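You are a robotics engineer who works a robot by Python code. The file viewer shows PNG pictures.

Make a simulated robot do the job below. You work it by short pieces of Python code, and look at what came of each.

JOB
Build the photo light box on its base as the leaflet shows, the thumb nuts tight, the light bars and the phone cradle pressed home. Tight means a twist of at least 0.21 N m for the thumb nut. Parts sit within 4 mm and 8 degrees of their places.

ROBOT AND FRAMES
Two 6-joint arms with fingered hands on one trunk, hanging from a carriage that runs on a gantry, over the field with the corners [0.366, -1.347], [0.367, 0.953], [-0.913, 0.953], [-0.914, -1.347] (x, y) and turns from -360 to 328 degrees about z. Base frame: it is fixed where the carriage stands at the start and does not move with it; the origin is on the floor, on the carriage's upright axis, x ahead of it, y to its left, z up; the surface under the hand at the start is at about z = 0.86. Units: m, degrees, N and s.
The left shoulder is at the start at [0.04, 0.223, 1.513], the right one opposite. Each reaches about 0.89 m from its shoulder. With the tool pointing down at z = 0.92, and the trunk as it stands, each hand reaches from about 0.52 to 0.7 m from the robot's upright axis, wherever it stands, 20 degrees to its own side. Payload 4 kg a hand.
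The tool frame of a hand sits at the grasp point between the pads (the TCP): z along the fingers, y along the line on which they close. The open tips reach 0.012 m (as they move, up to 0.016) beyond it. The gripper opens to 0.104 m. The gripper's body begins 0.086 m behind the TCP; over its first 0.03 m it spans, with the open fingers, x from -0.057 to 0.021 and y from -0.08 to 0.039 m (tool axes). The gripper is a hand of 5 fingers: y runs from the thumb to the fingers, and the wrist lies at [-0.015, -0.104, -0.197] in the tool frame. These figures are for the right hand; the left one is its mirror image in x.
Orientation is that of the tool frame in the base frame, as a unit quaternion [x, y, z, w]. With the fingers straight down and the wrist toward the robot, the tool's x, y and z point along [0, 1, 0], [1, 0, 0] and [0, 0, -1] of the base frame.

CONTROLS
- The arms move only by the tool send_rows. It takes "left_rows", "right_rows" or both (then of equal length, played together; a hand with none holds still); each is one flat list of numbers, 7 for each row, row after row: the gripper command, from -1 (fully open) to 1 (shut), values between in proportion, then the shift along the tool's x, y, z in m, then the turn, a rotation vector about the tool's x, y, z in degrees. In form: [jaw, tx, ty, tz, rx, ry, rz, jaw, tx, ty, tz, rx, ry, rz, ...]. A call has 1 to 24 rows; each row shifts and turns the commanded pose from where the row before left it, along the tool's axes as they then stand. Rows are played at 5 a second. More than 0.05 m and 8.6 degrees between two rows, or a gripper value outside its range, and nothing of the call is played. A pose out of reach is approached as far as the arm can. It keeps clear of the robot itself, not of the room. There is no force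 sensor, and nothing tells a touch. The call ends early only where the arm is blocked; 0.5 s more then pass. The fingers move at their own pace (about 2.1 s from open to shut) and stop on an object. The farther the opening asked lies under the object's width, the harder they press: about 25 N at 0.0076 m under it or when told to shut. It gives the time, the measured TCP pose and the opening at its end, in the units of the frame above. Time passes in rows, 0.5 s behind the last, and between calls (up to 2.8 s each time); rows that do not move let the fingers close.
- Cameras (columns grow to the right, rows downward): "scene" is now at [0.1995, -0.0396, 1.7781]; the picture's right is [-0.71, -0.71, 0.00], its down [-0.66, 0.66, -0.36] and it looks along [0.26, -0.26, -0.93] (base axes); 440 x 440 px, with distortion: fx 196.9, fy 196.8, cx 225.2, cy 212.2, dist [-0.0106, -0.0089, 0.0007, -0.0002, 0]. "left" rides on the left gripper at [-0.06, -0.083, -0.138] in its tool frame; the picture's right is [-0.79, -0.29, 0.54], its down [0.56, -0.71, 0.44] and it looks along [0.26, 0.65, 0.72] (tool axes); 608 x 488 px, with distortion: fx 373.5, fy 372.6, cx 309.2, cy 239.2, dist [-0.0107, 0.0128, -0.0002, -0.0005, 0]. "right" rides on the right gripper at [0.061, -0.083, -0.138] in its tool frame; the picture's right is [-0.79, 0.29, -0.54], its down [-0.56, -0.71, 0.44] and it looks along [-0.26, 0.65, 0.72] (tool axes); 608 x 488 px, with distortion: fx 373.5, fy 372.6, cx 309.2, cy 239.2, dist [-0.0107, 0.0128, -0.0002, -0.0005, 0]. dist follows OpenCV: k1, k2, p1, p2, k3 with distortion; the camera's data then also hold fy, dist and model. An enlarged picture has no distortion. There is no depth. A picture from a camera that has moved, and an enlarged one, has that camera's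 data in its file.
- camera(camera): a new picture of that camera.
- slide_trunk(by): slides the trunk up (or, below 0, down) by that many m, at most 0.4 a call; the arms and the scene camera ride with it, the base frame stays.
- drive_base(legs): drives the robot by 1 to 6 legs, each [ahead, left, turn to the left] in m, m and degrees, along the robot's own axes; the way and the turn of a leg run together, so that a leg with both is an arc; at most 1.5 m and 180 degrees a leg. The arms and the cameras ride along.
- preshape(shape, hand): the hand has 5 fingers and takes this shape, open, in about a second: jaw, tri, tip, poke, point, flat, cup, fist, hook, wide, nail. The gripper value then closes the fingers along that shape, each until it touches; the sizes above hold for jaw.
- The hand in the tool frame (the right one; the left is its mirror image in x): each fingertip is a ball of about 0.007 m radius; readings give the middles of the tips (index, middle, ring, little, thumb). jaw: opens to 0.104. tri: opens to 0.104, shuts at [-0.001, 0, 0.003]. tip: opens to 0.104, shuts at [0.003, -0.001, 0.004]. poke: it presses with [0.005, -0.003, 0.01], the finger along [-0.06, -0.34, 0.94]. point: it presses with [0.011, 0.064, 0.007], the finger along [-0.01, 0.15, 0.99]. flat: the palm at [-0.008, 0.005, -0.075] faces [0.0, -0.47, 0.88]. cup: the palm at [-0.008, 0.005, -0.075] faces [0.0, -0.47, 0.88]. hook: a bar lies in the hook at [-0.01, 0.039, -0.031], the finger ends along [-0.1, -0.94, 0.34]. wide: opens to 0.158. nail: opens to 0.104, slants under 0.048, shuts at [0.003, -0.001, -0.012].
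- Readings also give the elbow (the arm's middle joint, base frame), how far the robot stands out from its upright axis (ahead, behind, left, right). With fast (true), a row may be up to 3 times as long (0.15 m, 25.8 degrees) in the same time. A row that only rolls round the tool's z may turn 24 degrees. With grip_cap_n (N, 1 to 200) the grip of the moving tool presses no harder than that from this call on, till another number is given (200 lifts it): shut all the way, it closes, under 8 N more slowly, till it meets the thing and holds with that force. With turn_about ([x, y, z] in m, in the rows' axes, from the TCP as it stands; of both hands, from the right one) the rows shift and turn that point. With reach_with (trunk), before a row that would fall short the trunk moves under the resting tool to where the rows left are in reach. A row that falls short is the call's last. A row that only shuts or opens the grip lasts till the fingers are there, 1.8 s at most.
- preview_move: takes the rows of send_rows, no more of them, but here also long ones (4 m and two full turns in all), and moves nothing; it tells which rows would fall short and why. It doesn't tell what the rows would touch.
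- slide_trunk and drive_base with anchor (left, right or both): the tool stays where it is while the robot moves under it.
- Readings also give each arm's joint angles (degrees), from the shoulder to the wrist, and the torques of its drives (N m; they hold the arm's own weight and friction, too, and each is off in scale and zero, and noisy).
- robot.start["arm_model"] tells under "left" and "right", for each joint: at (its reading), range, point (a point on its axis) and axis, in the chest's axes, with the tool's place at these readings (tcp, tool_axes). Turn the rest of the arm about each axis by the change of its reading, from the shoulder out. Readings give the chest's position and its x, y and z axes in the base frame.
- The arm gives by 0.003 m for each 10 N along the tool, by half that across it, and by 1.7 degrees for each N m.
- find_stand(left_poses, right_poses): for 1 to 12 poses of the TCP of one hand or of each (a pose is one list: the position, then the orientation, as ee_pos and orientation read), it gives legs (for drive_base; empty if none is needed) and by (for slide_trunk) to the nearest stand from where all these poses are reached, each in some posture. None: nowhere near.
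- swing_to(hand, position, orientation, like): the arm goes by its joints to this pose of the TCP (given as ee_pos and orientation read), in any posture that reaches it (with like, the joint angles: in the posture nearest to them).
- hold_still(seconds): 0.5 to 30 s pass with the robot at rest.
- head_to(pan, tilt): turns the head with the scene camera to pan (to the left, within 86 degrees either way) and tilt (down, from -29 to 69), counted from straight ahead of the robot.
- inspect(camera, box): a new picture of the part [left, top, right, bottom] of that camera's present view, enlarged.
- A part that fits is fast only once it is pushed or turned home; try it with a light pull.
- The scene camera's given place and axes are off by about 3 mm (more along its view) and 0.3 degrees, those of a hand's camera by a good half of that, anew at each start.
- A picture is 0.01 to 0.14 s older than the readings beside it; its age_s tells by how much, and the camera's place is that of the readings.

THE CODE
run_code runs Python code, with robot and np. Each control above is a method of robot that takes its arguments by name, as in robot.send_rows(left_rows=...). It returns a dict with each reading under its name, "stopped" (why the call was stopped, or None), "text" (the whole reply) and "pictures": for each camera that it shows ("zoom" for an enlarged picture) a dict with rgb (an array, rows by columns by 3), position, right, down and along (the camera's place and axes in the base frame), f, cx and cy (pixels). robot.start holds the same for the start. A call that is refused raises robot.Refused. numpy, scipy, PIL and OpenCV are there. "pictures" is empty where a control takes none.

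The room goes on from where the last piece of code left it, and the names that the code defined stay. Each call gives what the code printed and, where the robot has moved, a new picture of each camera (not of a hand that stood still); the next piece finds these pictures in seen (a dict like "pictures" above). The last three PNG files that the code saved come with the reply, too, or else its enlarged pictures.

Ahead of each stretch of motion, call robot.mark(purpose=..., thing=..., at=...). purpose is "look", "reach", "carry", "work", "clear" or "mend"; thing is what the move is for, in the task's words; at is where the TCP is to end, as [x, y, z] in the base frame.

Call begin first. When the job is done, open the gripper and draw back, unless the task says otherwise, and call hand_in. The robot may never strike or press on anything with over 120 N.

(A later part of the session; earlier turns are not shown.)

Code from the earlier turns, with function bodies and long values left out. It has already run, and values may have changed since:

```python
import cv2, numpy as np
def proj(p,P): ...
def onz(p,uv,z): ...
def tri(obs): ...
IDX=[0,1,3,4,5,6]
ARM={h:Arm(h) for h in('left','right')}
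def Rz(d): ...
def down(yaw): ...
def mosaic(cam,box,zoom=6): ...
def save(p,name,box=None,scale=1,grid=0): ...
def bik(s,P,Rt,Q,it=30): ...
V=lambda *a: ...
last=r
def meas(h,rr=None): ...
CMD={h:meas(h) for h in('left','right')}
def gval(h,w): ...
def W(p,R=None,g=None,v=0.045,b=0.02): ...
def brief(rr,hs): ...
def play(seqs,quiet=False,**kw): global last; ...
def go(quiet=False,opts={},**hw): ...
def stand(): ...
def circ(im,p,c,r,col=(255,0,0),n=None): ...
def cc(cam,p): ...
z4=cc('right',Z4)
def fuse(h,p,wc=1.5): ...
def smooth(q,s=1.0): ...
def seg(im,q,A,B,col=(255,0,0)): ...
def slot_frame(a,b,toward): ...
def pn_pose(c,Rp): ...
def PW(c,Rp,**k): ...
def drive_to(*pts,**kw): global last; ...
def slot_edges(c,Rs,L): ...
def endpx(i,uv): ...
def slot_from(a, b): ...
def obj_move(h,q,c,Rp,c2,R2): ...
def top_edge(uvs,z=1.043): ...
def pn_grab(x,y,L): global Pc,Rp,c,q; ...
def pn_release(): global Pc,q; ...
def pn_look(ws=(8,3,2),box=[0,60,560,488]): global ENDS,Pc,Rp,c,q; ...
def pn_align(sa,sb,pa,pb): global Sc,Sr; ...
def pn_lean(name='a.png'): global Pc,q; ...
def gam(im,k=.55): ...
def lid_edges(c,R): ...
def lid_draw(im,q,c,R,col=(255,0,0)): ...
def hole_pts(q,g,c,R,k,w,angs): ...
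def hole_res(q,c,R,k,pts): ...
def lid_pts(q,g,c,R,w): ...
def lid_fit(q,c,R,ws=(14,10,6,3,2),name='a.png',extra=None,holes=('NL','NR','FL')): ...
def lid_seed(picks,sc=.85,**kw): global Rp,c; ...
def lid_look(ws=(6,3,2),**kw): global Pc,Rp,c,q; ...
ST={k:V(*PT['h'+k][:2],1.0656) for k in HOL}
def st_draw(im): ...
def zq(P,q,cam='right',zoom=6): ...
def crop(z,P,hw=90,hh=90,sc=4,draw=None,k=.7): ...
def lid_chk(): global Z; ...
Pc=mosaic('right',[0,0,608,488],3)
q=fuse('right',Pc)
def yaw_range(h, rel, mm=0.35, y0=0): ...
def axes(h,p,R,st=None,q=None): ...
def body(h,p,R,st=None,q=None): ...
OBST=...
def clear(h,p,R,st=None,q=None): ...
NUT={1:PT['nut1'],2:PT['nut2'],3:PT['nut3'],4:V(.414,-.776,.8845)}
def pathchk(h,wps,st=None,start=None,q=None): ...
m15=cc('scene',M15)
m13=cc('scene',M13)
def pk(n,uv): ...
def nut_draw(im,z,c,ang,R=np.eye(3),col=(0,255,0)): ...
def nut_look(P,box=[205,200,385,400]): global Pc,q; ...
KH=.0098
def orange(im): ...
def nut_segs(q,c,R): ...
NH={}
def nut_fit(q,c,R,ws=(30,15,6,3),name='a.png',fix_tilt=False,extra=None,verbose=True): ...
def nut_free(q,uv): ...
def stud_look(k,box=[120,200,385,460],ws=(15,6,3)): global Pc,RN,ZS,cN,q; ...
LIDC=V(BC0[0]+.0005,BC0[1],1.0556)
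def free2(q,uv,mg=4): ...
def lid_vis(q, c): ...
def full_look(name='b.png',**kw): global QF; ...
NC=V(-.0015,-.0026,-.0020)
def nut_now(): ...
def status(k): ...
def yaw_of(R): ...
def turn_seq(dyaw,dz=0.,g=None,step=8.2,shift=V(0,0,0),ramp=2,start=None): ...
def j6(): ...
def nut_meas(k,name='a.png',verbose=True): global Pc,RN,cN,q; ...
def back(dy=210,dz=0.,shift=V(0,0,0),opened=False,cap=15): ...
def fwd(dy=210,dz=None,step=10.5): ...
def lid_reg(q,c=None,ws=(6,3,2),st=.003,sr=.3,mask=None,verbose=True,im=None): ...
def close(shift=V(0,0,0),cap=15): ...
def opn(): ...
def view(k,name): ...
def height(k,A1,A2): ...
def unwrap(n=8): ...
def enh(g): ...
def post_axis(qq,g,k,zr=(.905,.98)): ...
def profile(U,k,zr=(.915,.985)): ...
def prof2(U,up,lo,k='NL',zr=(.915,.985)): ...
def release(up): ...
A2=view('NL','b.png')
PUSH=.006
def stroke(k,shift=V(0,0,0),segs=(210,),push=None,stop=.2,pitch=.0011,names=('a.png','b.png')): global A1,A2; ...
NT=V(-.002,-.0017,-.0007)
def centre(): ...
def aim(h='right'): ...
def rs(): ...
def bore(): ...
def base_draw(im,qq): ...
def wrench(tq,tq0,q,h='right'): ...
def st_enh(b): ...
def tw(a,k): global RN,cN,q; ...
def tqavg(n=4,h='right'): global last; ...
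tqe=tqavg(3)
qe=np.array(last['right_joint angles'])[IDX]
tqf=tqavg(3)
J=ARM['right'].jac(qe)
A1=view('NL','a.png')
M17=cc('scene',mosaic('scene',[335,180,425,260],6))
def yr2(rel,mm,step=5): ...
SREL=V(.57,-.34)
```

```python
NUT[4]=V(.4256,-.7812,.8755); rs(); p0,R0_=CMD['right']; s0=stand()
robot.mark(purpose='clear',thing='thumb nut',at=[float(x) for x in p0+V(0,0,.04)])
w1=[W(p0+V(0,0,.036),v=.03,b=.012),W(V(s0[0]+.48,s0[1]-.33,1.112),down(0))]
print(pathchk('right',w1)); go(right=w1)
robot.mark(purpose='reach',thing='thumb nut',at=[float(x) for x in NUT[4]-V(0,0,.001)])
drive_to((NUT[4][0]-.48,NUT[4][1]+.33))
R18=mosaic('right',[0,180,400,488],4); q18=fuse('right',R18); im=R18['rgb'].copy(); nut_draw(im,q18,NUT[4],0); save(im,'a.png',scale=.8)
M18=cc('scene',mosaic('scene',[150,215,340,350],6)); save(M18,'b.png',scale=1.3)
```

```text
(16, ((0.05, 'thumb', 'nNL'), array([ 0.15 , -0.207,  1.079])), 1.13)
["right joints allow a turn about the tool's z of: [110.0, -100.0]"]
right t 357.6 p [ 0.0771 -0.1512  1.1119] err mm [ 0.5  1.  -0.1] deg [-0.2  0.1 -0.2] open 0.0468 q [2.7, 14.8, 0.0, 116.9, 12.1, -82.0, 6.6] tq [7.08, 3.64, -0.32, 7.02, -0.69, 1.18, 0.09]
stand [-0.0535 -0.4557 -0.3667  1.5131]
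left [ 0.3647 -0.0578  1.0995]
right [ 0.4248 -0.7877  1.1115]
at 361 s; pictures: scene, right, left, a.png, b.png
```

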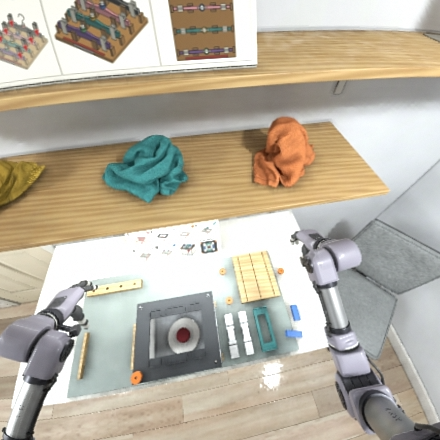

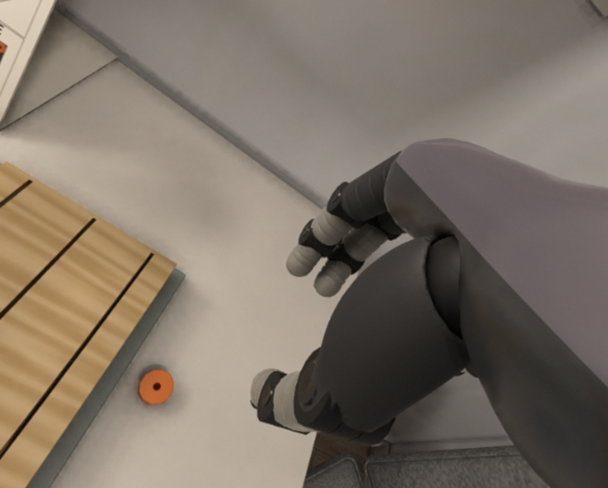

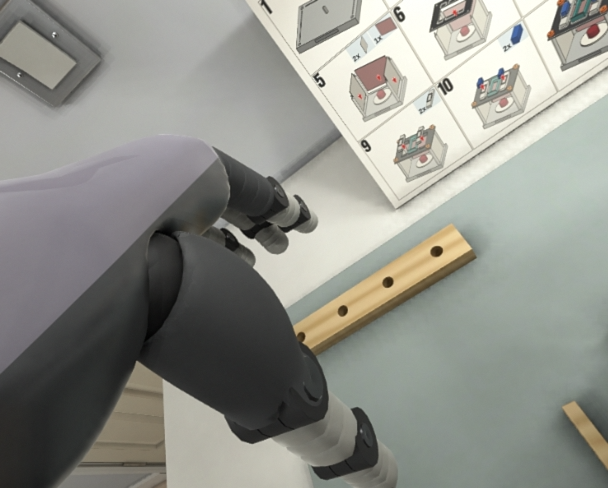

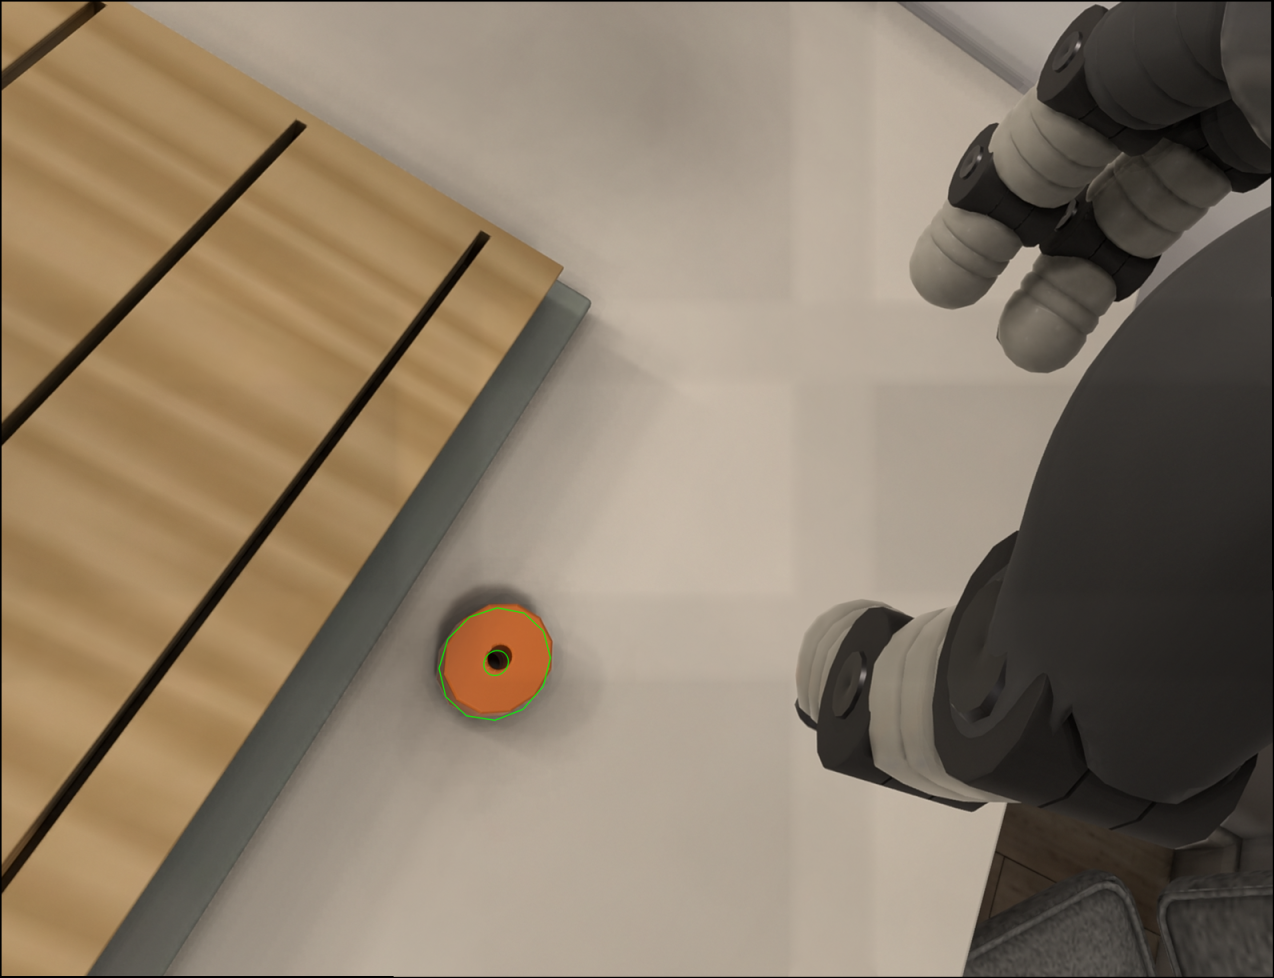

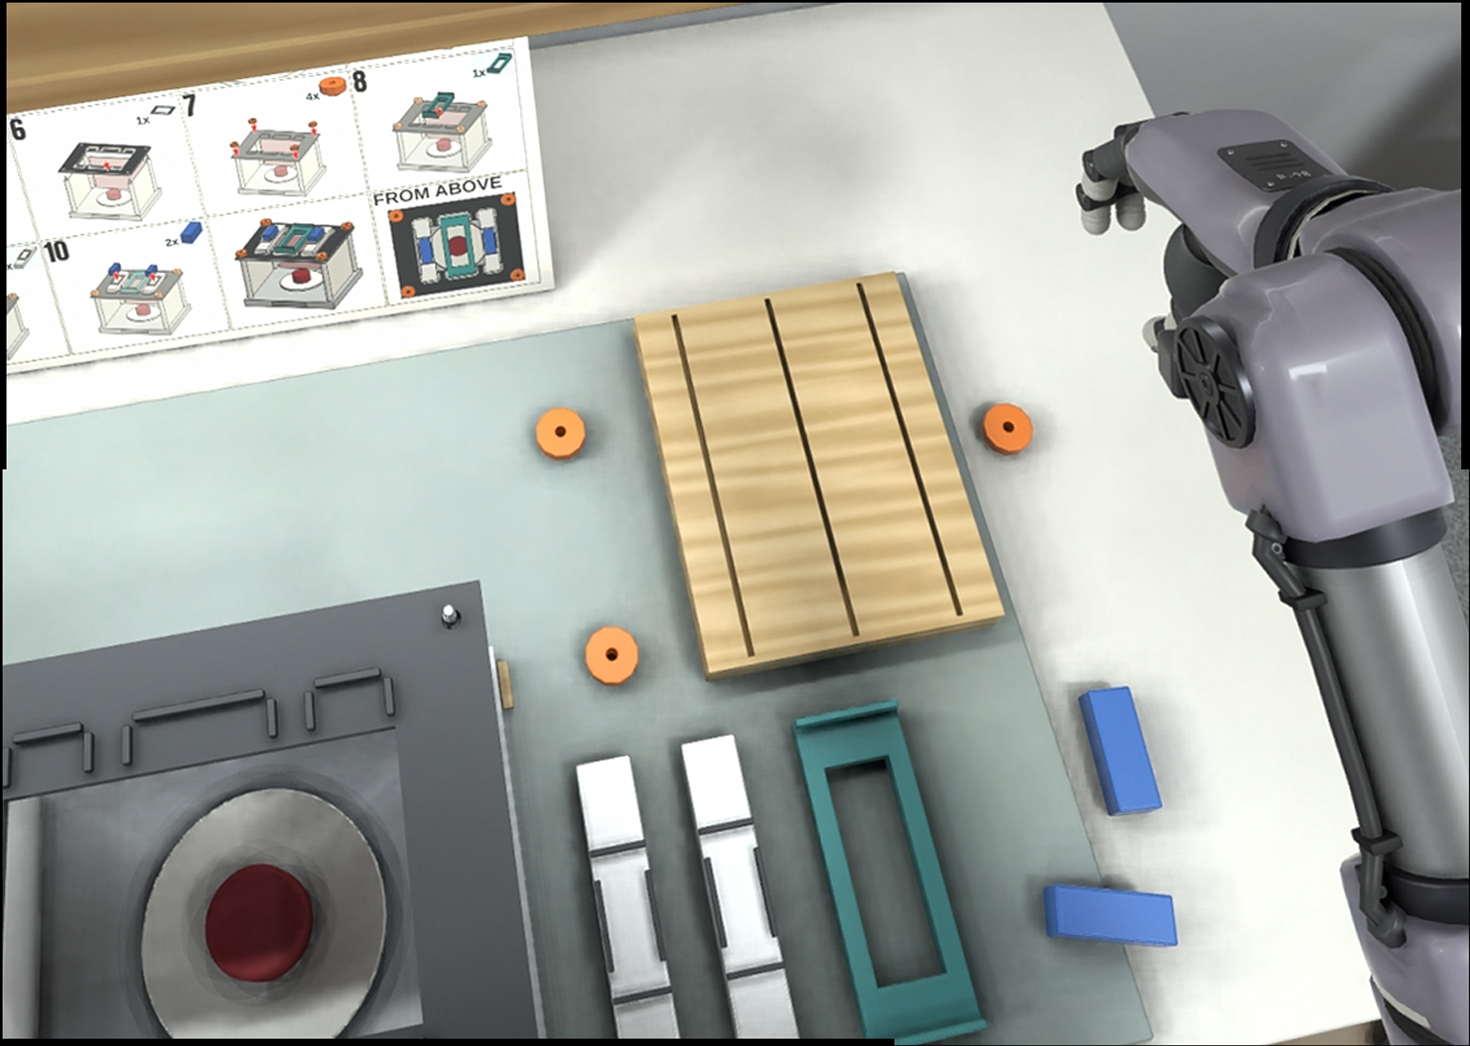

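```python
def nut_find(P,q,n,a0=0):
    z=zq(P,q); m=orange(z['rgb']); lab,k=__import__('scipy.ndimage').ndimage.label(m); u,v=proj(z,P).astype(int); best_=None
    ys,xs=np.nonzero(lab==lab[v+25,u]); c0=onz(z,V(xs.mean(),ys.mean()),P[2]-.004); c0[2]=P[2]
    for a in(0,10,20):
        g_=smooth(z); c_,R_=nut_fit(z,c0,Rz(a),ws=(14,8,4,3),name=None,fix_tilt=True,verbose=False)
    c_=onz(z,proj(z,c_),P[2]); ph=(np.degrees(np.arctan2(R_[1,0],R_[0,0]))+15)%30-15
    im=z['rgb'].copy(); nut_draw(im,z,c_,ph+15); save(im,'a.png',scale=1.5); print(c_,'flat normal at',round(ph,1)); return c_,ph,z
c4,ph4,z4=nut_find(NUT[4],q18,4)
print(tri([(z4,proj(z4,c4)),(M17,V(394,265)/2.5),(m15,V(889,380)/1.4),(M18,V(1008,427)/1.3)]))
M19=cc('scene',mosaic('scene',[120,280,320,395],6)); im=M19['rgb'].copy(); lid_draw(im,M19,LIDC,np.eye(3)); base_draw(im,M19); save(im,'b.png',scale=1.3)
```

```text
Traceback (most recent call last):
  File "code182", line 8, in <module>
    c4,ph4,z4=nut_find(NUT[4],q18,4)
              ~~~~~~~~^^^^^^^^^^^^^^
  File "code182", line 5, in nut_find
    g_=smooth(z); c_,R_=nut_fit(z,c0,Rz(a),ws=(14,8,4,3),name=None,fix_tilt=True,verbose=False)
                        ~~~~~~~^^^^^^^^^^^^^^^^^^^^^^^^^^^^^^^^^^^^^^^^^^^^^^^^^^^^^^^^^^^^^^^^
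  File "code135", line 41, in nut_fit
    NH['c']=q['tR'].T@(c-q['tp']); NH['R']=q['tR'].T@R; Rh=down(0)@NH['R']
            ~^^^^^^
KeyError: 'tR'
at 361 s; pictures: 2256_zoom.png
```

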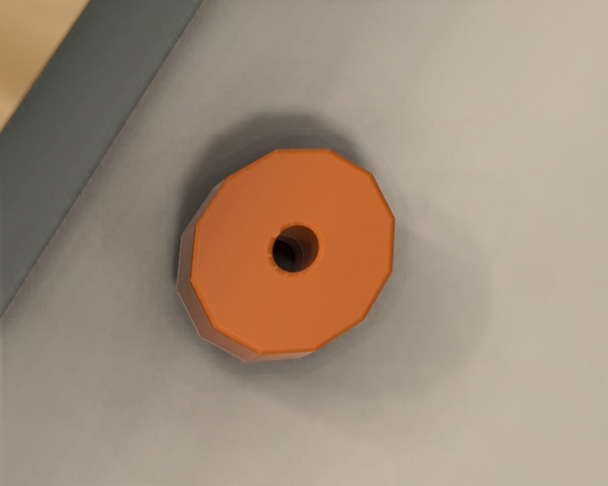

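```python
z4=zq(NUT[4],q18)
P=np.array([onz(z4,u,.8755) for u in [(279,149),(331,149),(372,174),(395,218),(393,270),(362,321),(315,350),(260,354),(215,330),(191,285),(196,228),(229,178)]]); c4=P.mean(0)
ph4=np.degrees(np.angle(np.exp(12j*np.arctan2(P[:,1]-c4[1],P[:,0]-c4[0])).mean())/12); print(c4,np.linalg.norm(P-c4,axis=1).mean(),'vertex',ph4)
print(tri([(z4,proj(z4,c4)),(M17,V(394,265)/2.5),(m15,V(889,380)/1.4),(M18,V(1008,427)/1.3)]))
M19=cc('scene',mosaic('scene',[120,280,320,395],6)); im=M19['rgb'].copy(); lid_draw(im,M19,LIDC,np.eye(3)); base_draw(im,M19); save(im,'b.png',scale=1.3)
```

```text
[ 0.4272 -0.7816  0.8755] 0.014907816737560519 vertex 12.08816318157985
(array([ 0.4265, -0.7822,  0.8748]), [0.0009687131153627952, 0.0003914166299813407, 0.0008083594177774686, 0.0007023984743033256])
at 361 s; pictures: b.png
```

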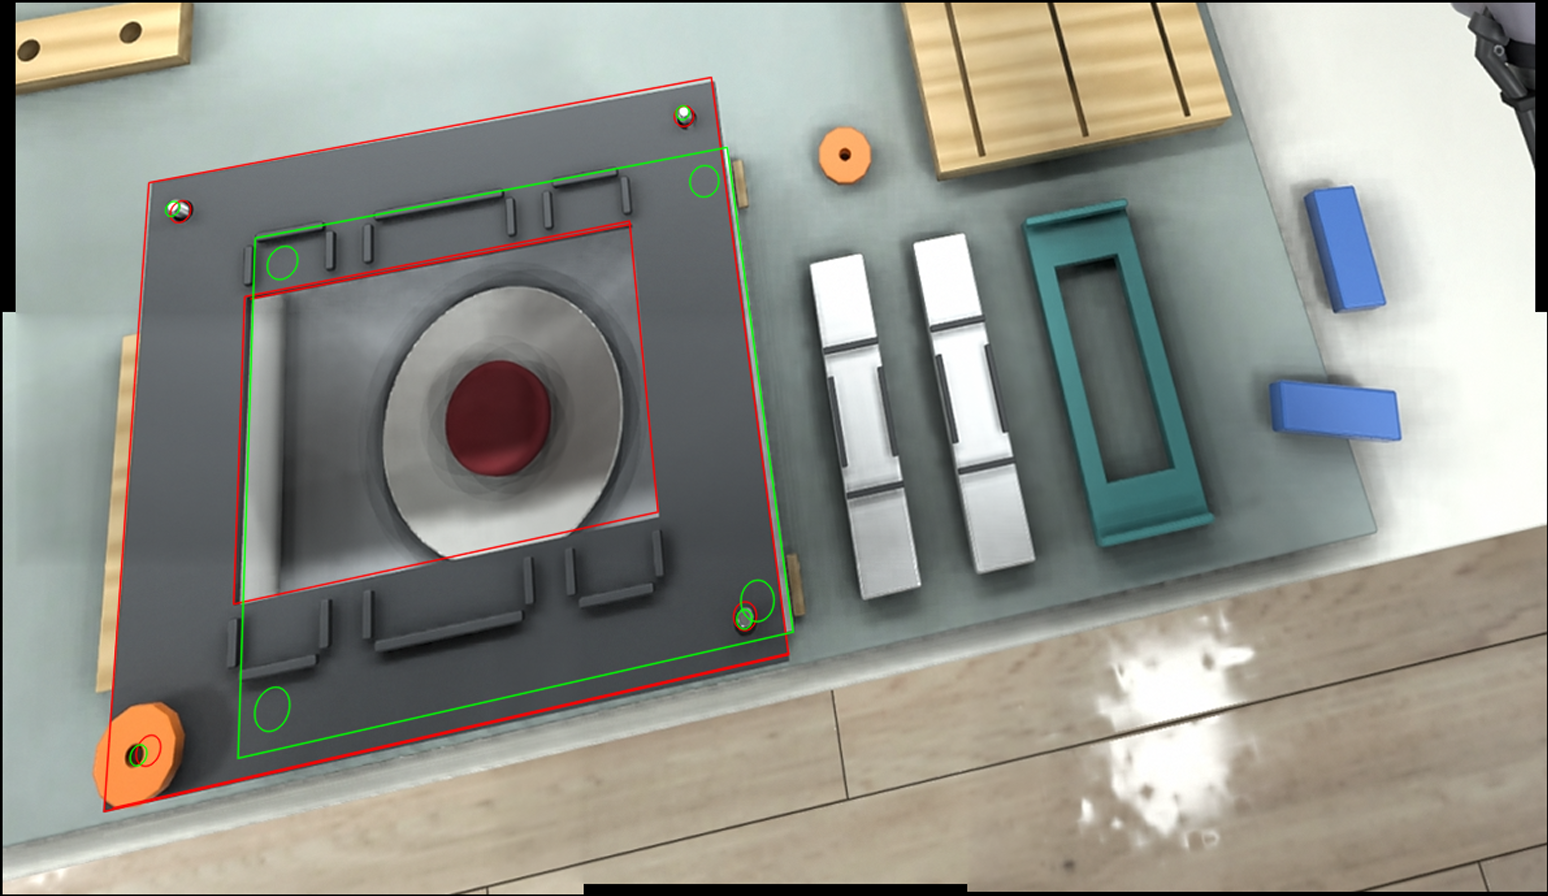

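```python
NUT[4]=V(.4268,-.7818,.875); Rg=down(-3); P1=NUT[4]-Rg@V(-.0013,-.0007,-.0005)
w2=[W(P1+V(0,-.002,.06),Rg,b=.02),W(P1+V(0,0,.02),b=.005),W(P1,v=.012)]
print(pathchk('right',w2)); go(right=w2)
nut_look(P1); cN,RN=nut_fit(q,NUT[4],Rz(-3))
```

```text
(9, ((0.027, 'thumb', 'rack'), array([ 0.428, -0.781,  0.874])), 1.73)
["right joints allow a turn about the tool's z of: [120.0, -90.0]"]
right t 363.4 p [ 0.4268 -0.781   0.8747] err mm [-0.8 -0.5  0.2] deg [ 0.1 -0.1  0.1] open 0.0468 q [2.6, 6.0, 0.0, 73.8, 5.4, -39.4, 1.2] tq [6.4, 2.37, -0.43, 7.73, -0.9, 1.15, 0.1]
nut top [ 0.4271 -0.783   0.8744] axis [-0.2 -0.3] yaw -2.9 | in tool mm [-2.2 -0.  -0. ] tilt [-0.3 -0.2] yaw in hand 0.0 res 0.33 98
at 363 s; pictures: scene, right, a.png
```

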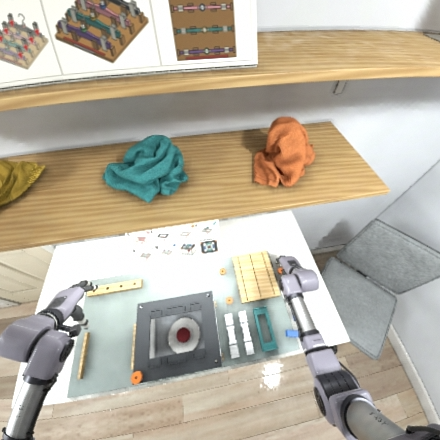

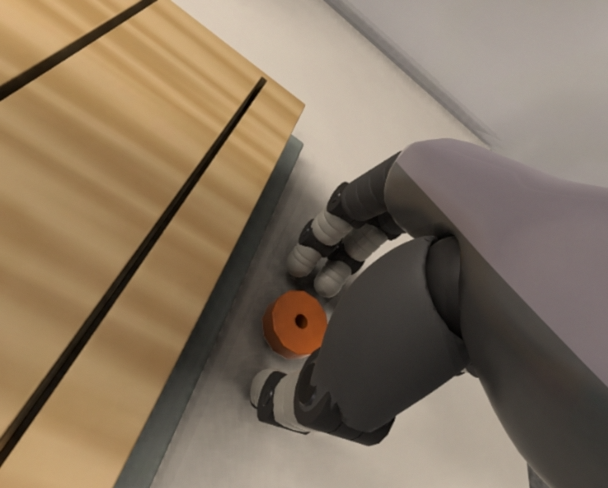

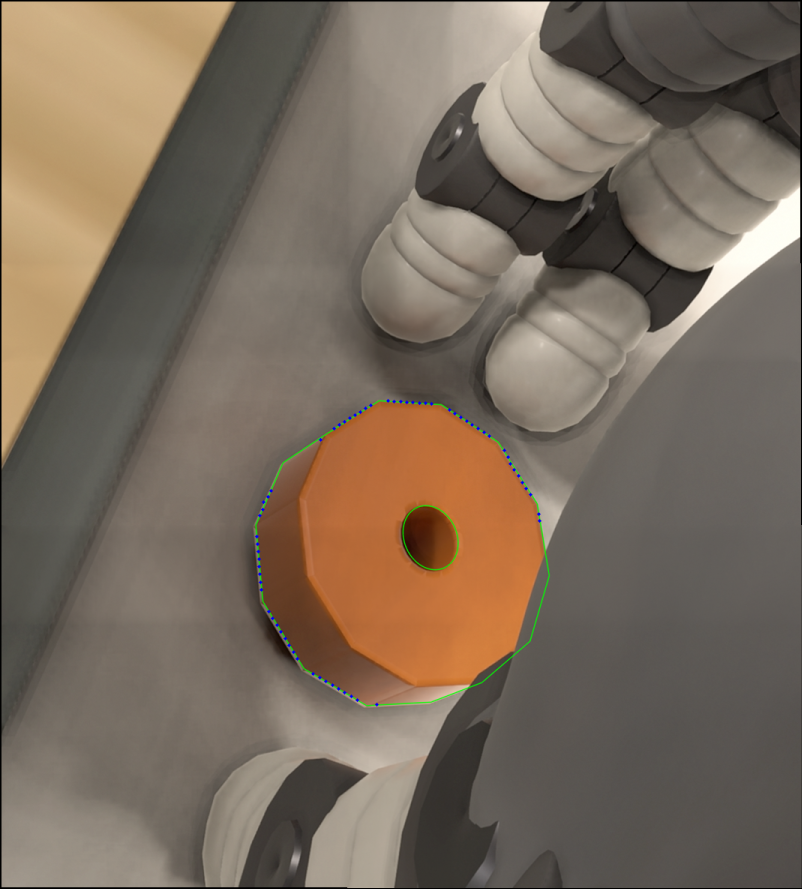

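```python
def pinch(shift,cap=25):
    p,R=CMD['right']; play({'right':[(p+shift*.5,R,gval('right',.04)),(p+shift,R,gval('right',.034)),(p+shift,R,1.),(p+shift,R,1.)]},grip_cap_n=cap)
pinch(V(.0014,-.0005,-.001),15)
robot.mark(purpose='carry',thing='thumb nut',at=[float(x) for x in ST['FR']+V(0,0,.008)])
p0,R0_=CMD['right']; s0=stand()
w3=[W(p0+V(0,-.002,.06),v=.03,b=.02),W(V(s0[0]+.48,s0[1]-.35,1.102),down(60))]
print(pathchk('right',w3))
```

```text
["right joints allow a turn about the tool's z of: [110.0, -90.0]"]
right t 365.6 p [ 0.4289 -0.781   0.8733] err mm [-0.1  0.  -0.2] deg [-0.  -0.2  0.1] open 0.0224 q [2.9, 6.0, 0.0, 73.3, 5.4, -39.1, 1.2] tq [6.68, 2.08, -0.23, 6.92, -0.82, 1.1, 0.07]
(13, ((0.033, 'thumb', 'rack'), array([ 0.429, -0.781,  0.883])), 1.79)
at 366 s; pictures: scene, right
```

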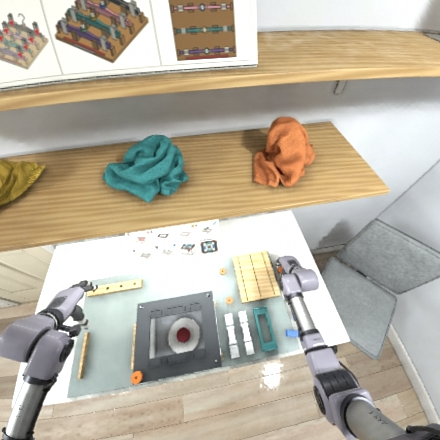

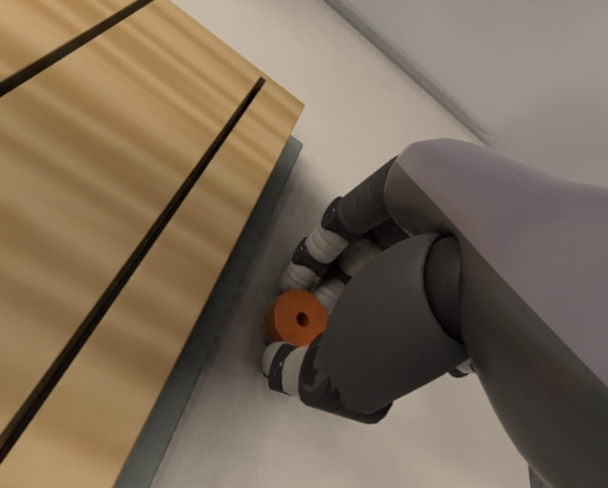

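```python
go(right=w3)
drive_to(ST['FR'][:2]-SREL)
for y in(100,95,90):
    Rs=down(y); Ph=ST['FR']+V(0,0,.015+.021)-Rs@V(-.002,-.0017,-.0007)
    print(y,pathchk('right',[W(Ph,Rs)]),pathchk('right',[W(Ph,Rs),W(Ph-V(0,0,.033))]))
nut_look(p0); cN,RN=nut_fit(q,q['tp']+q['tR']@NH['c'],q['tR']@NH['R'],ws=(25,12,6,3))
```

```text
["right joints allow a turn about the tool's z of: [170.0, -40.0]"]
right t 368.8 p [ 0.4233 -0.8055  1.1022] err mm [-1.9 -0.2  0.2] deg [ 0.2 -0.1  0.1] open 0.0212 q [11.4, 33.5, 0.0, 102.1, 64.5, -87.3, -48.3] tq [7.87, 7.15, -0.38, 6.48, -0.16, 0.82, 0.08]
stand [-0.2292 -0.0974 -0.2005  1.5128]
left [0.1874 0.3029 1.0999]
right [ 0.2484 -0.447   1.1026]
100 (8, ((0.038, 'wrist', 'shelf'), array([ 0.336, -0.435,  1.101])), 0.29) (10, ((0.039, 'thumb', 'nFR'), array([ 0.336, -0.435,  1.068])), 0.3)
95 (8, ((0.046, 'wrist', 'shelf'), array([ 0.336, -0.435,  1.101])), 0.41) (9, ((0.039, 'thumb', 'nFR'), array([ 0.336, -0.435,  1.068])), 0.45)
90 (7, ((0.056, 'wrist', 'shelf'), array([ 0.337, -0.435,  1.101])), 0.55) (8, ((0.039, 'thumb', 'nFR'), array([ 0.337, -0.435,  1.068])), 0.58)
nut top [ 0.2499 -0.4483  1.1044] axis [2.2 0.5] yaw 59.8 | in tool mm [-1.9 -0.4 -1.7] tilt [-1.6  1.7] yaw in hand -0.2 res 0.5 81
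at 371 s; pictures: scene, right, left, a.png
```

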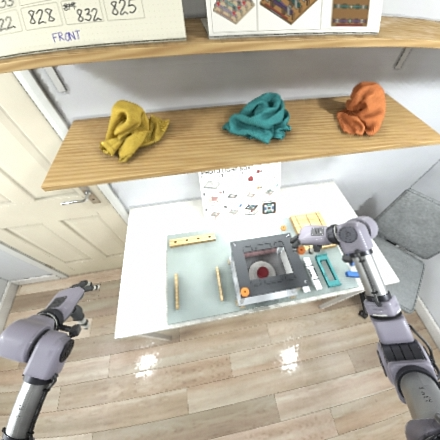

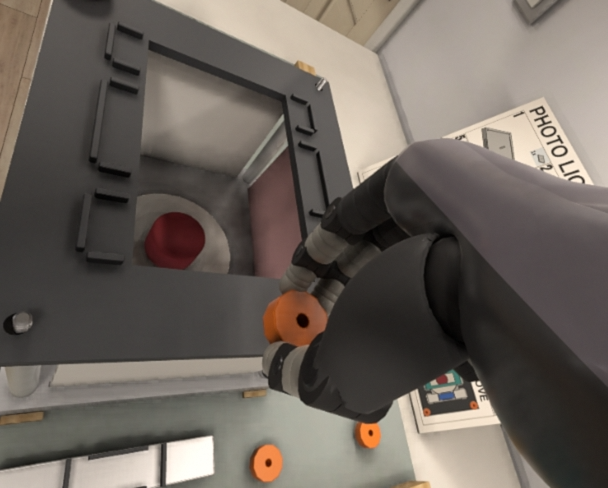

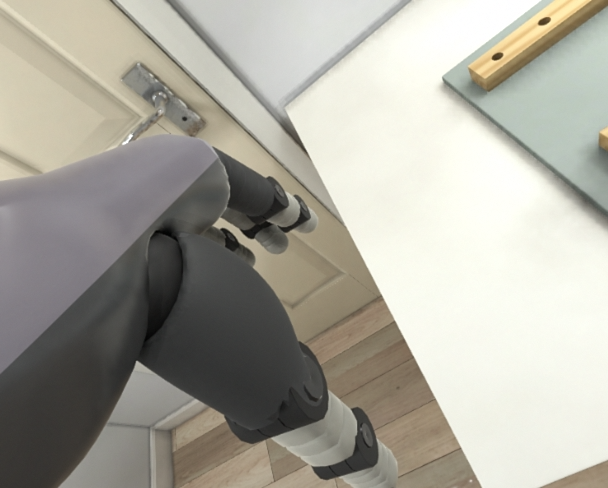

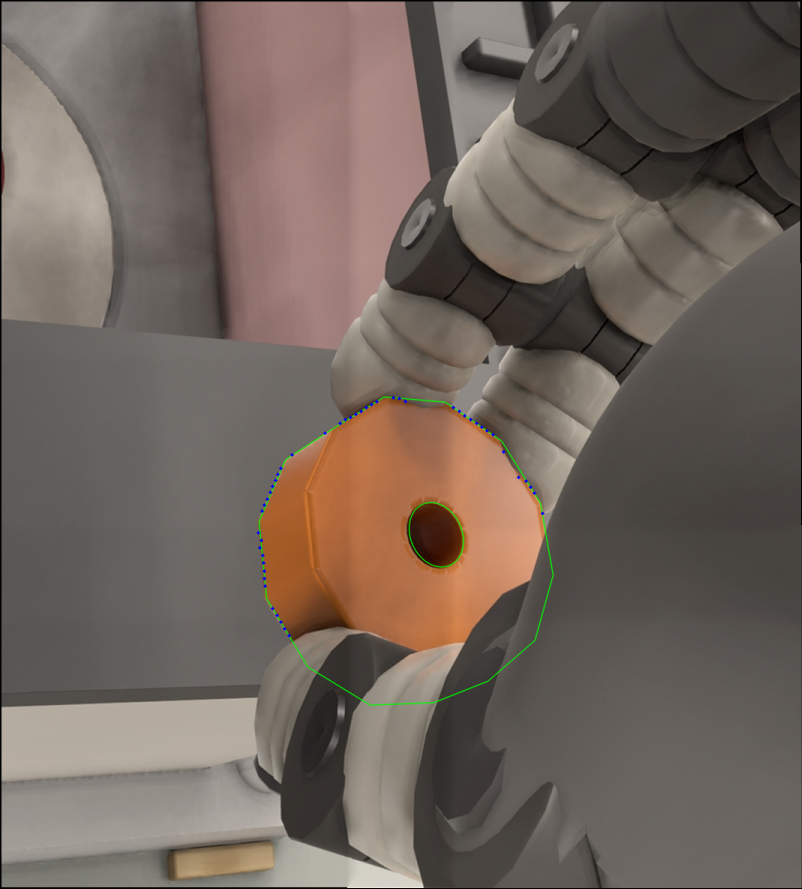

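```python
print(NC,NH,PUSH,A1,A2,CMD['right'],stand())
```

```text
[-0.0015 -0.0026 -0.002 ] {'c': array([-0.0019, -0.0004, -0.0017]), 'R': array([[-0.0041,  0.9996, -0.0287],
       [ 0.9995,  0.005 ,  0.0299],
       [ 0.03  , -0.0286, -0.9991]])} 0.006 ({'position': array([ 0.2079, -0.1248,  1.2075]), 'right': array([-0.7776, -0.3129,  0.5453]), 'down': array([-0.5816,  0.6874, -0.435 ]), 'along': array([-0.2388, -0.6554, -0.7165]), 'rgb': array([[[  0,   0,   0],
        [  0,   0,   0],
        [  0,   0,   0],
        ...,
        [  0,   0,   0],
        [  0,   0,   0],
        [  0,   0,   0]],

       [[  0,   0,   0],
        [  0,   0,   0],
        [  0,   0,   0],
        ...,
        [  0,   0,   0],
        [  0,   0,   0],
        [  0,   0,   0]],

       [[  0,   0,   0],
        [  0,   0,   0],
        [128, 118, 108],
        ...,
        [  0,   0,   0],
        [  0,   0,   0],
        [  0,   0,   0]],

       ...,

       [[  0,   0,   0],
        [  0,   0,   0],
        [120, 120, 110],
        ...,
        [ 63,  60,  55],
        [ 63,  59,  55],
        [  0,   0,   0]],

       [[  0,   0,   0],
        [  0,   0,   0],
        [  0,   0,   0],
        ...,
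        [ 64,  60,  56],
        [ 62,  58,  55],
        [  0,   0,   0]],

       [[  0,   0,   0],
        [  0,   0,   0],
        [  0,   0,   0],
        ...,
        [  0,   0,   0],
        [  0,   0,   0],
        [  0,   0,   0]]], shape=(1185, 1070, 3), dtype=uint8), 'f': 2205.1, 'cx': 618.6171864360615, 'cy': 231.9371984611903, 'tp': array([ 0.1513, -0.2084,  1.0692]), 'tR': array([[ 0.9994,  0.034 , -0.0048],
       [ 0.034 , -0.9994,  0.0003],
       [-0.0048, -0.0005, -1.    ]])}, array([572.9263, 726.1222])) ({'position': array([ 0.0887, -0.2872,  1.2089]), 'right': array([0.7871, 0.2916, 0.5436]), 'down': array([ 0.5627, -0.7005, -0.4389]), 'along': array([ 0.2528,  0.6514, -0.7154]), 'rgb': array([[[  0,   0,   0],
        [  0,   0,   0],
        [  0,   0,   0],
        ...,
        [  0,   0,   0],
        [  0,   0,   0],
        [  0,   0,   0]],

       [[  0,   0,   0],
        [  0,   0,   0],
        [  0,   0,   0],
        ...,
        [  0,   0,   0],
        [  0,   0,   0],
        [  0,   0,   0]],

       [[  0,   0,   0],
        [  0,   0,   0],
        [128, 105,  85],
        ...,
        [  0,   0,   0],
        [  0,   0,   0],
        [  0,   0,   0]],

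       ...,

       [[  0,   0,   0],
        [  0,   0,   0],
        [154, 146, 137],
        ...,
        [ 89,  84,  80],
        [ 90,  85,  81],
        [  0,   0,   0]],

       [[  0,   0,   0],
        [  0,   0,   0],
        [  0,   0,   0],
        ...,
        [ 89,  84,  80],
        [ 90,  85,  81],
        [  0,   0,   0]],

       [[  0,   0,   0],
        [  0,   0,   0],
        [  0,   0,   0],
        ...,
        [  0,   0,   0],
        [  0,   0,   0],
        [  0,   0,   0]]], shape=(1185, 1070, 3), dtype=uint8), 'f': 2205.1, 'cx': 618.6171864360615, 'cy': 231.9371984611903, 'tp': array([ 0.147 , -0.2047,  1.0707]), 'tR': array([[-1.    , -0.0088,  0.0015],
       [-0.0088,  1.    ,  0.0026],
       [-0.0015,  0.0026, -1.    ]])}, array([561.9491, 751.8108])) (array([ 0.2484, -0.447 ,  1.1026]), array([[-0.8666,  0.4991,  0.0009],
       [ 0.4991,  0.8666,  0.002 ],
       [ 0.0002,  0.0022, -1.    ]])) [-0.2292 -0.0974 -0.2005  1.5128]
at 371 s; pictures: none, as the robot has not moved
```

```python
rs()
full_look()
print(QF['tp'],meas('right')[0])
Ph=ST['FR']+V(0,0,.036)-down(92)@NC
print(Ph, pathchk('right',[W(Ph,down(92))]))
```

```text
reg: TCP shift mm [ 2.9  1.2 -0.3] rot [-0.18 -0.05  0.53] res 0.25 0.51 [23, 33, 44, 30, 29, 40, 39, 60, 60, 60, 42]
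[ 0.2516 -0.4456  1.1021] [ 0.2488 -0.4475  1.1031]
[ 0.337  -0.434   1.0996] (7, ((0.052, 'wrist', 'shelf'), array([ 0.337, -0.434,  1.1  ])), 0.5)
at 371 s; pictures: scene, b.png
```

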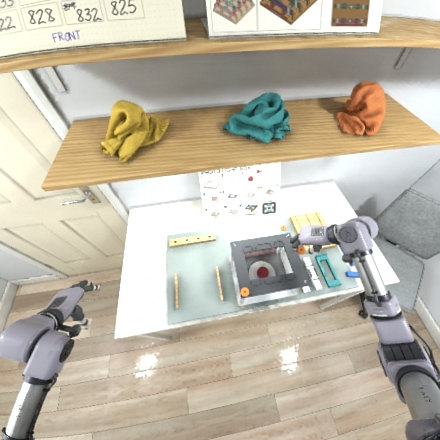

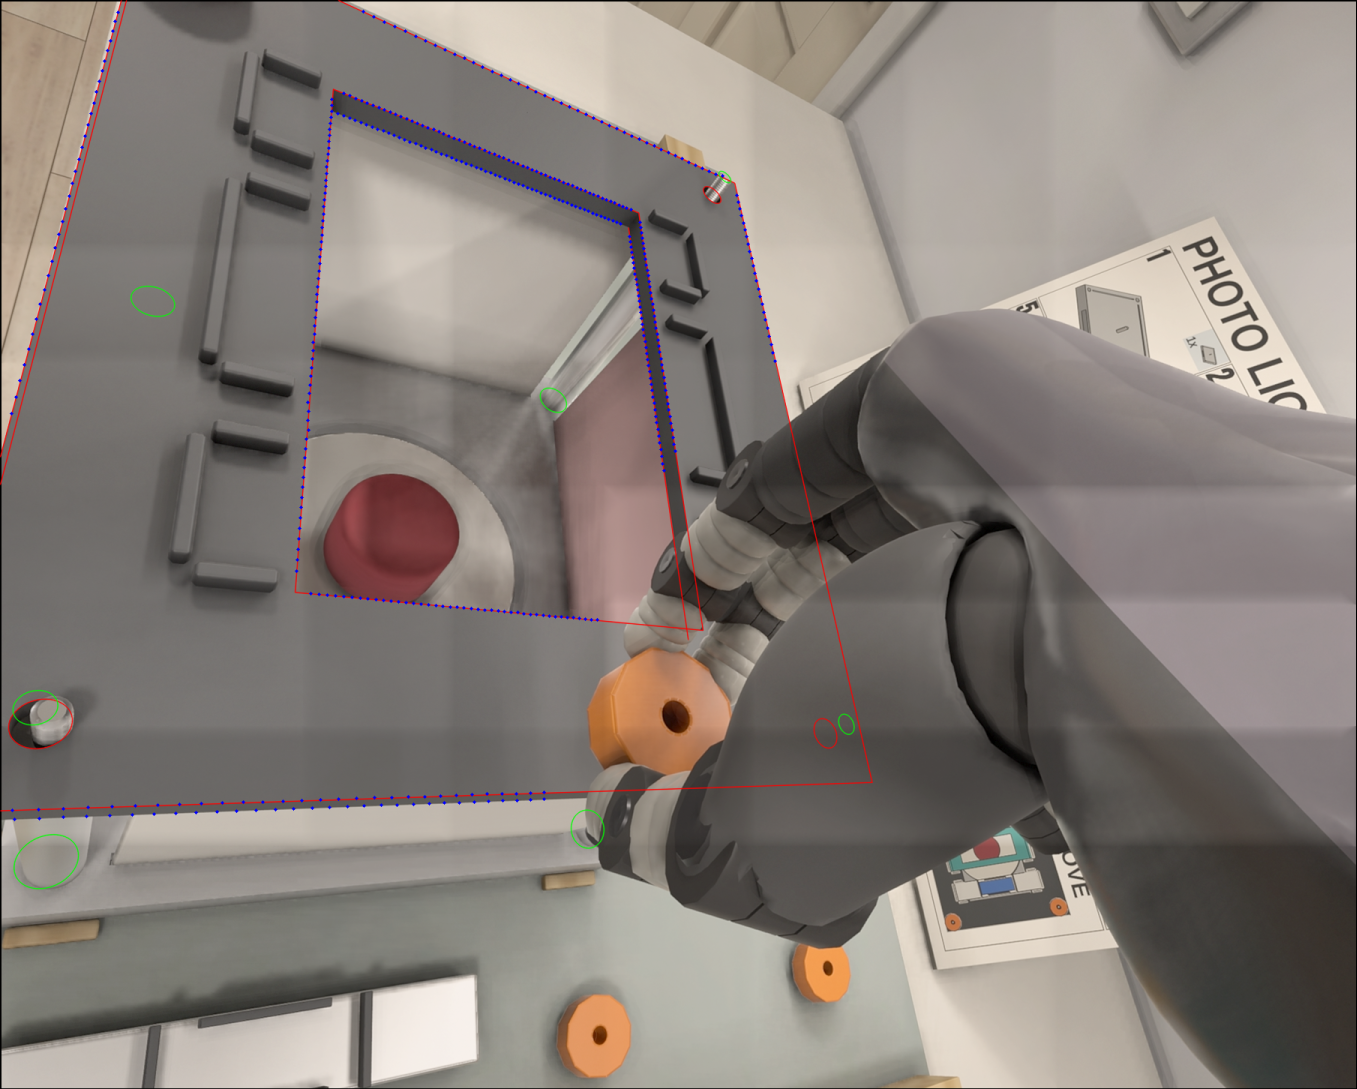

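```python
Ph=ST['FR']+V(0,0,.036)-down(92)@V(-.0019,-.0004,-.003)
robot.mark(purpose='carry',thing='thumb nut',at=[float(x) for x in ST['FR']+V(0,0,.008)])
go(right=[W(Ph,down(92),v=.03)])
full_look()
stud_look('FR')
```

```text
["right joints allow a turn about the tool's z of: [250.0, -30.0]"]
right t 373.5 p [ 0.3352 -0.4343  1.0981] err mm [-1.5  1.9 -0.5] deg [-0.1 -0.  -0.1] open 0.0205 q [42.5, 18.5, 0.0, 59.2, 51.8, -107.3, -91.4] tq [13.45, 3.62, -0.31, 7.05, -0.05, 0.03, 0.06]
reg: TCP shift mm [ 1.5  1.5 -0. ] rot [-0.11 -0.04  0.49] res 0.25 0.51 [6, 11, 48, 36, 35, 60, 60, 60, 60, 60, 60]
nut top [ 0.3376 -0.436   1.1003] axis [1.6 1.9] yaw 91.2 | in tool mm [-1.6 -1.  -2.4] tilt [-1.6  1.7] yaw in hand -0.7 res 0.35 85
at 373 s; pictures: scene, right, b.png, a.png
```

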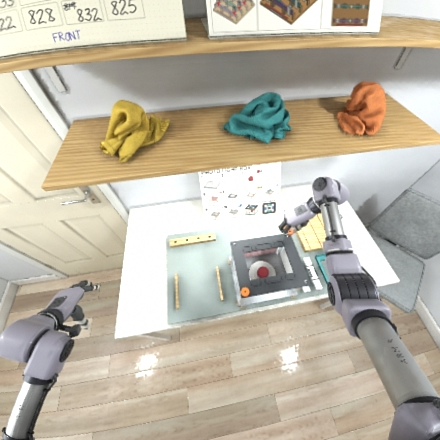

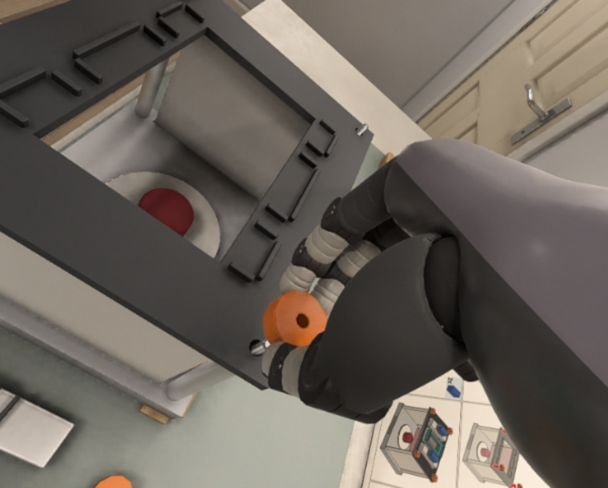

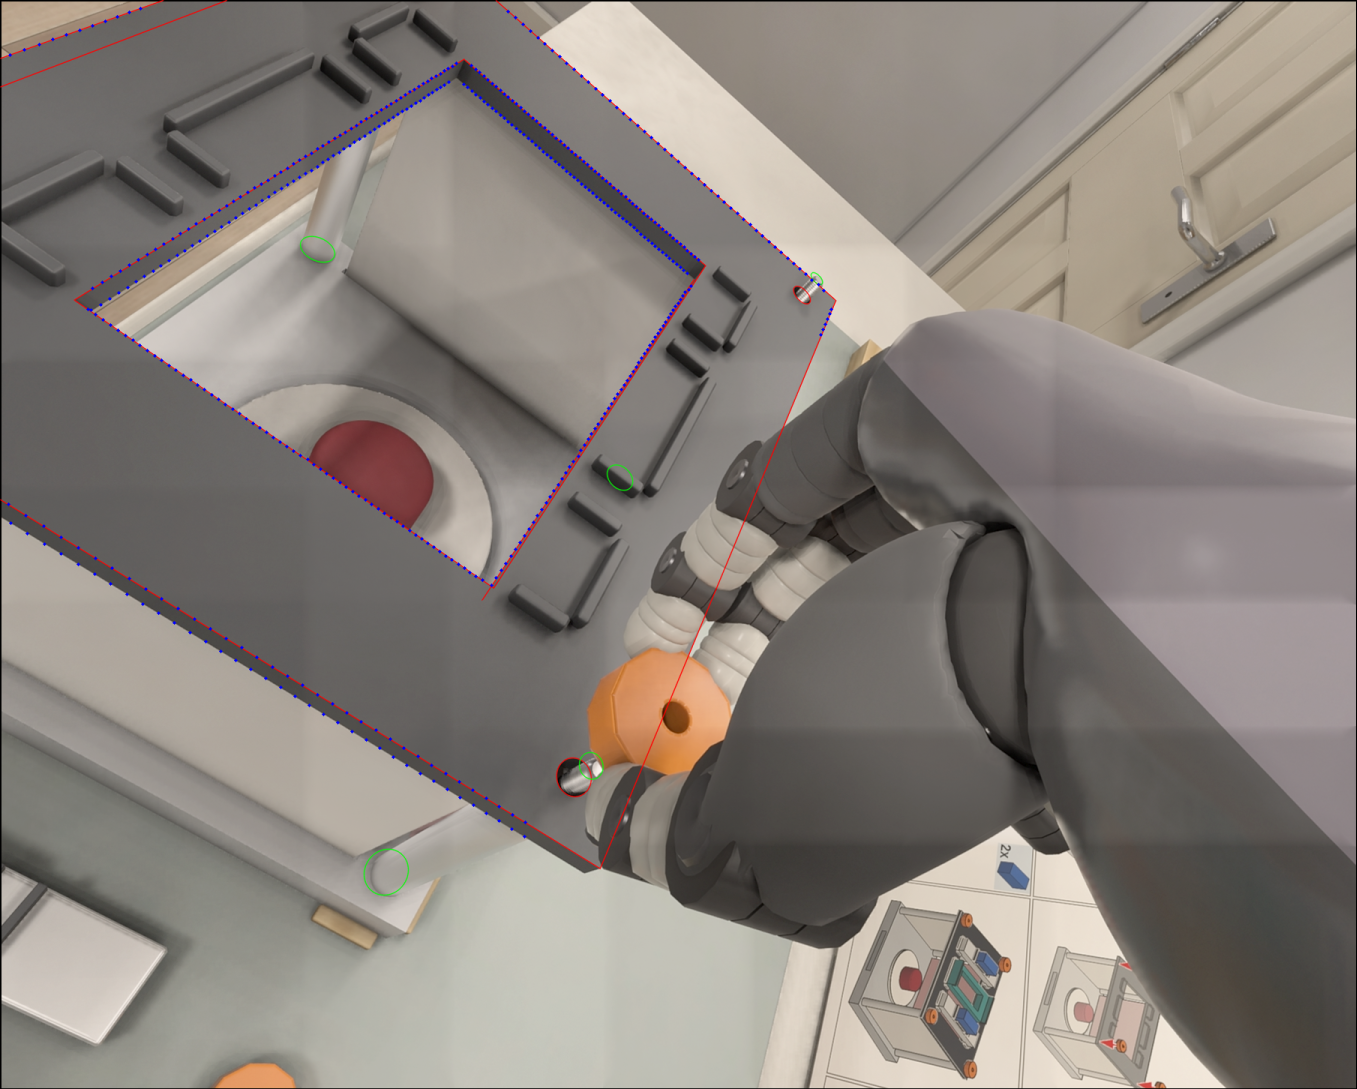

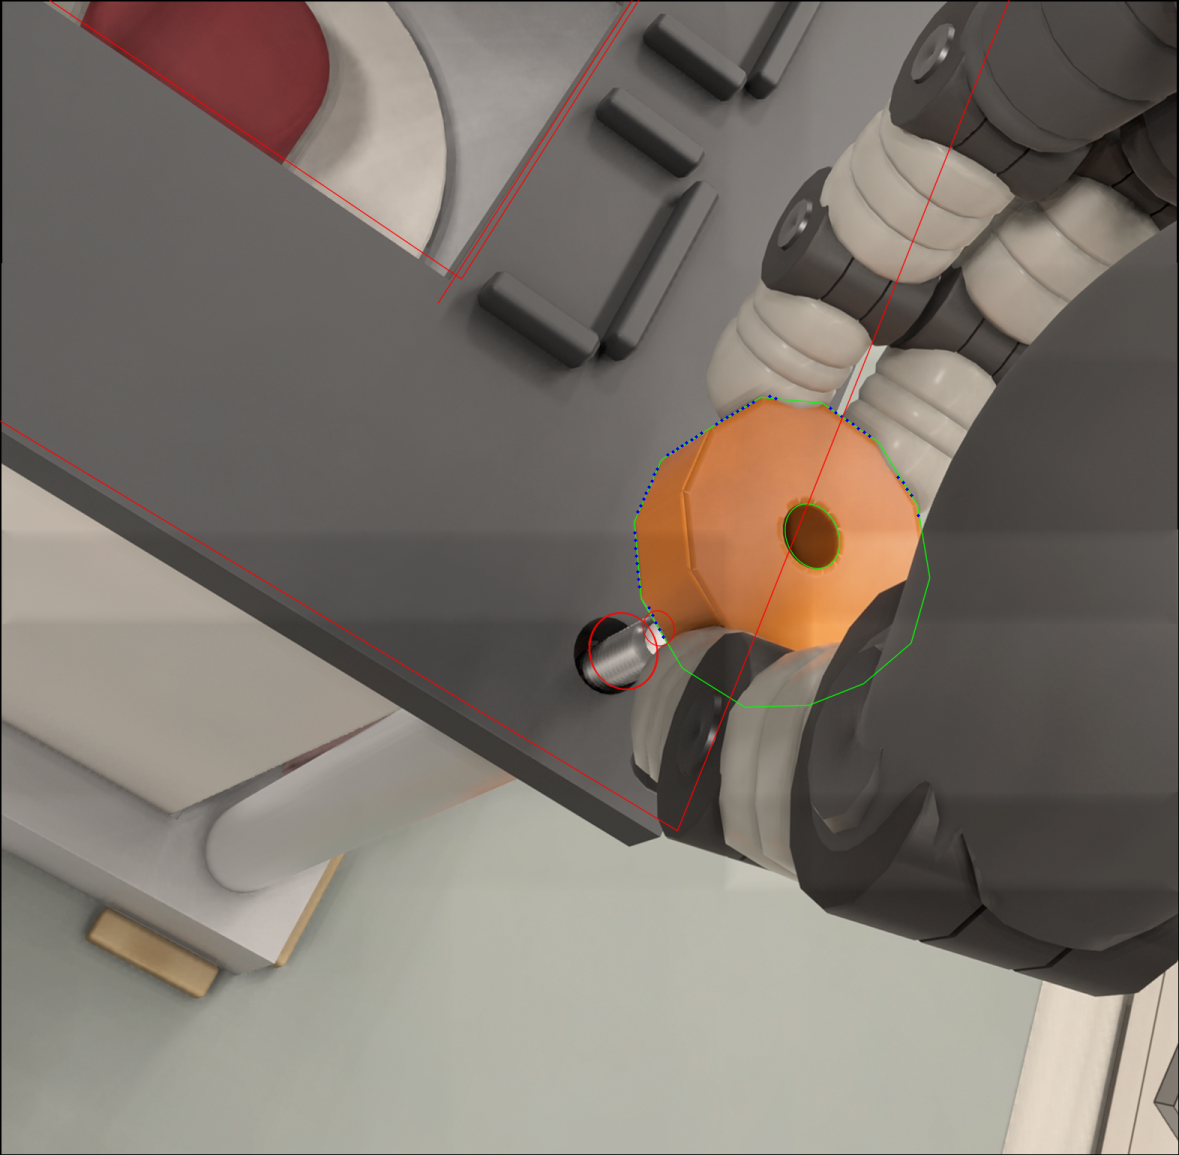

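```python
qq={**Pc,**{a:QF[a] for a in('position','right','down','along','tp','tR')}}
im=gam(qq['rgb'],.8)
s=ST['FR']
circ(im,qq,s,.003,(0,255,0),n=V(0,0,1)); circ(im,qq,s-V(0,0,.01),.0045,(255,0,0),n=V(0,0,1))
u=proj(qq,s-V(0,0,.005)); print(u,proj(qq,s))
x0,y0=int(u[0]-110),int(u[1]-110)
save(np.hstack([gam(qq['rgb'],.8)[y0:y0+220,x0:x0+220],im[y0:y0+220,x0:x0+220]]),'a.png',scale=3.2); print(x0,y0)
print(QF['tp'], QF['tp']+QF['tR']@NH['c'], KH, NC, NT)
```

```text
[830.4619 855.8064] [856.4935 842.3135]
720 745
[ 0.3374 -0.4336  1.0979] [ 0.3391 -0.4345  1.1003] 0.0098 [-0.0015 -0.0026 -0.002 ] [-0.002  -0.0017 -0.0007]
at 373 s; pictures: a.png
```

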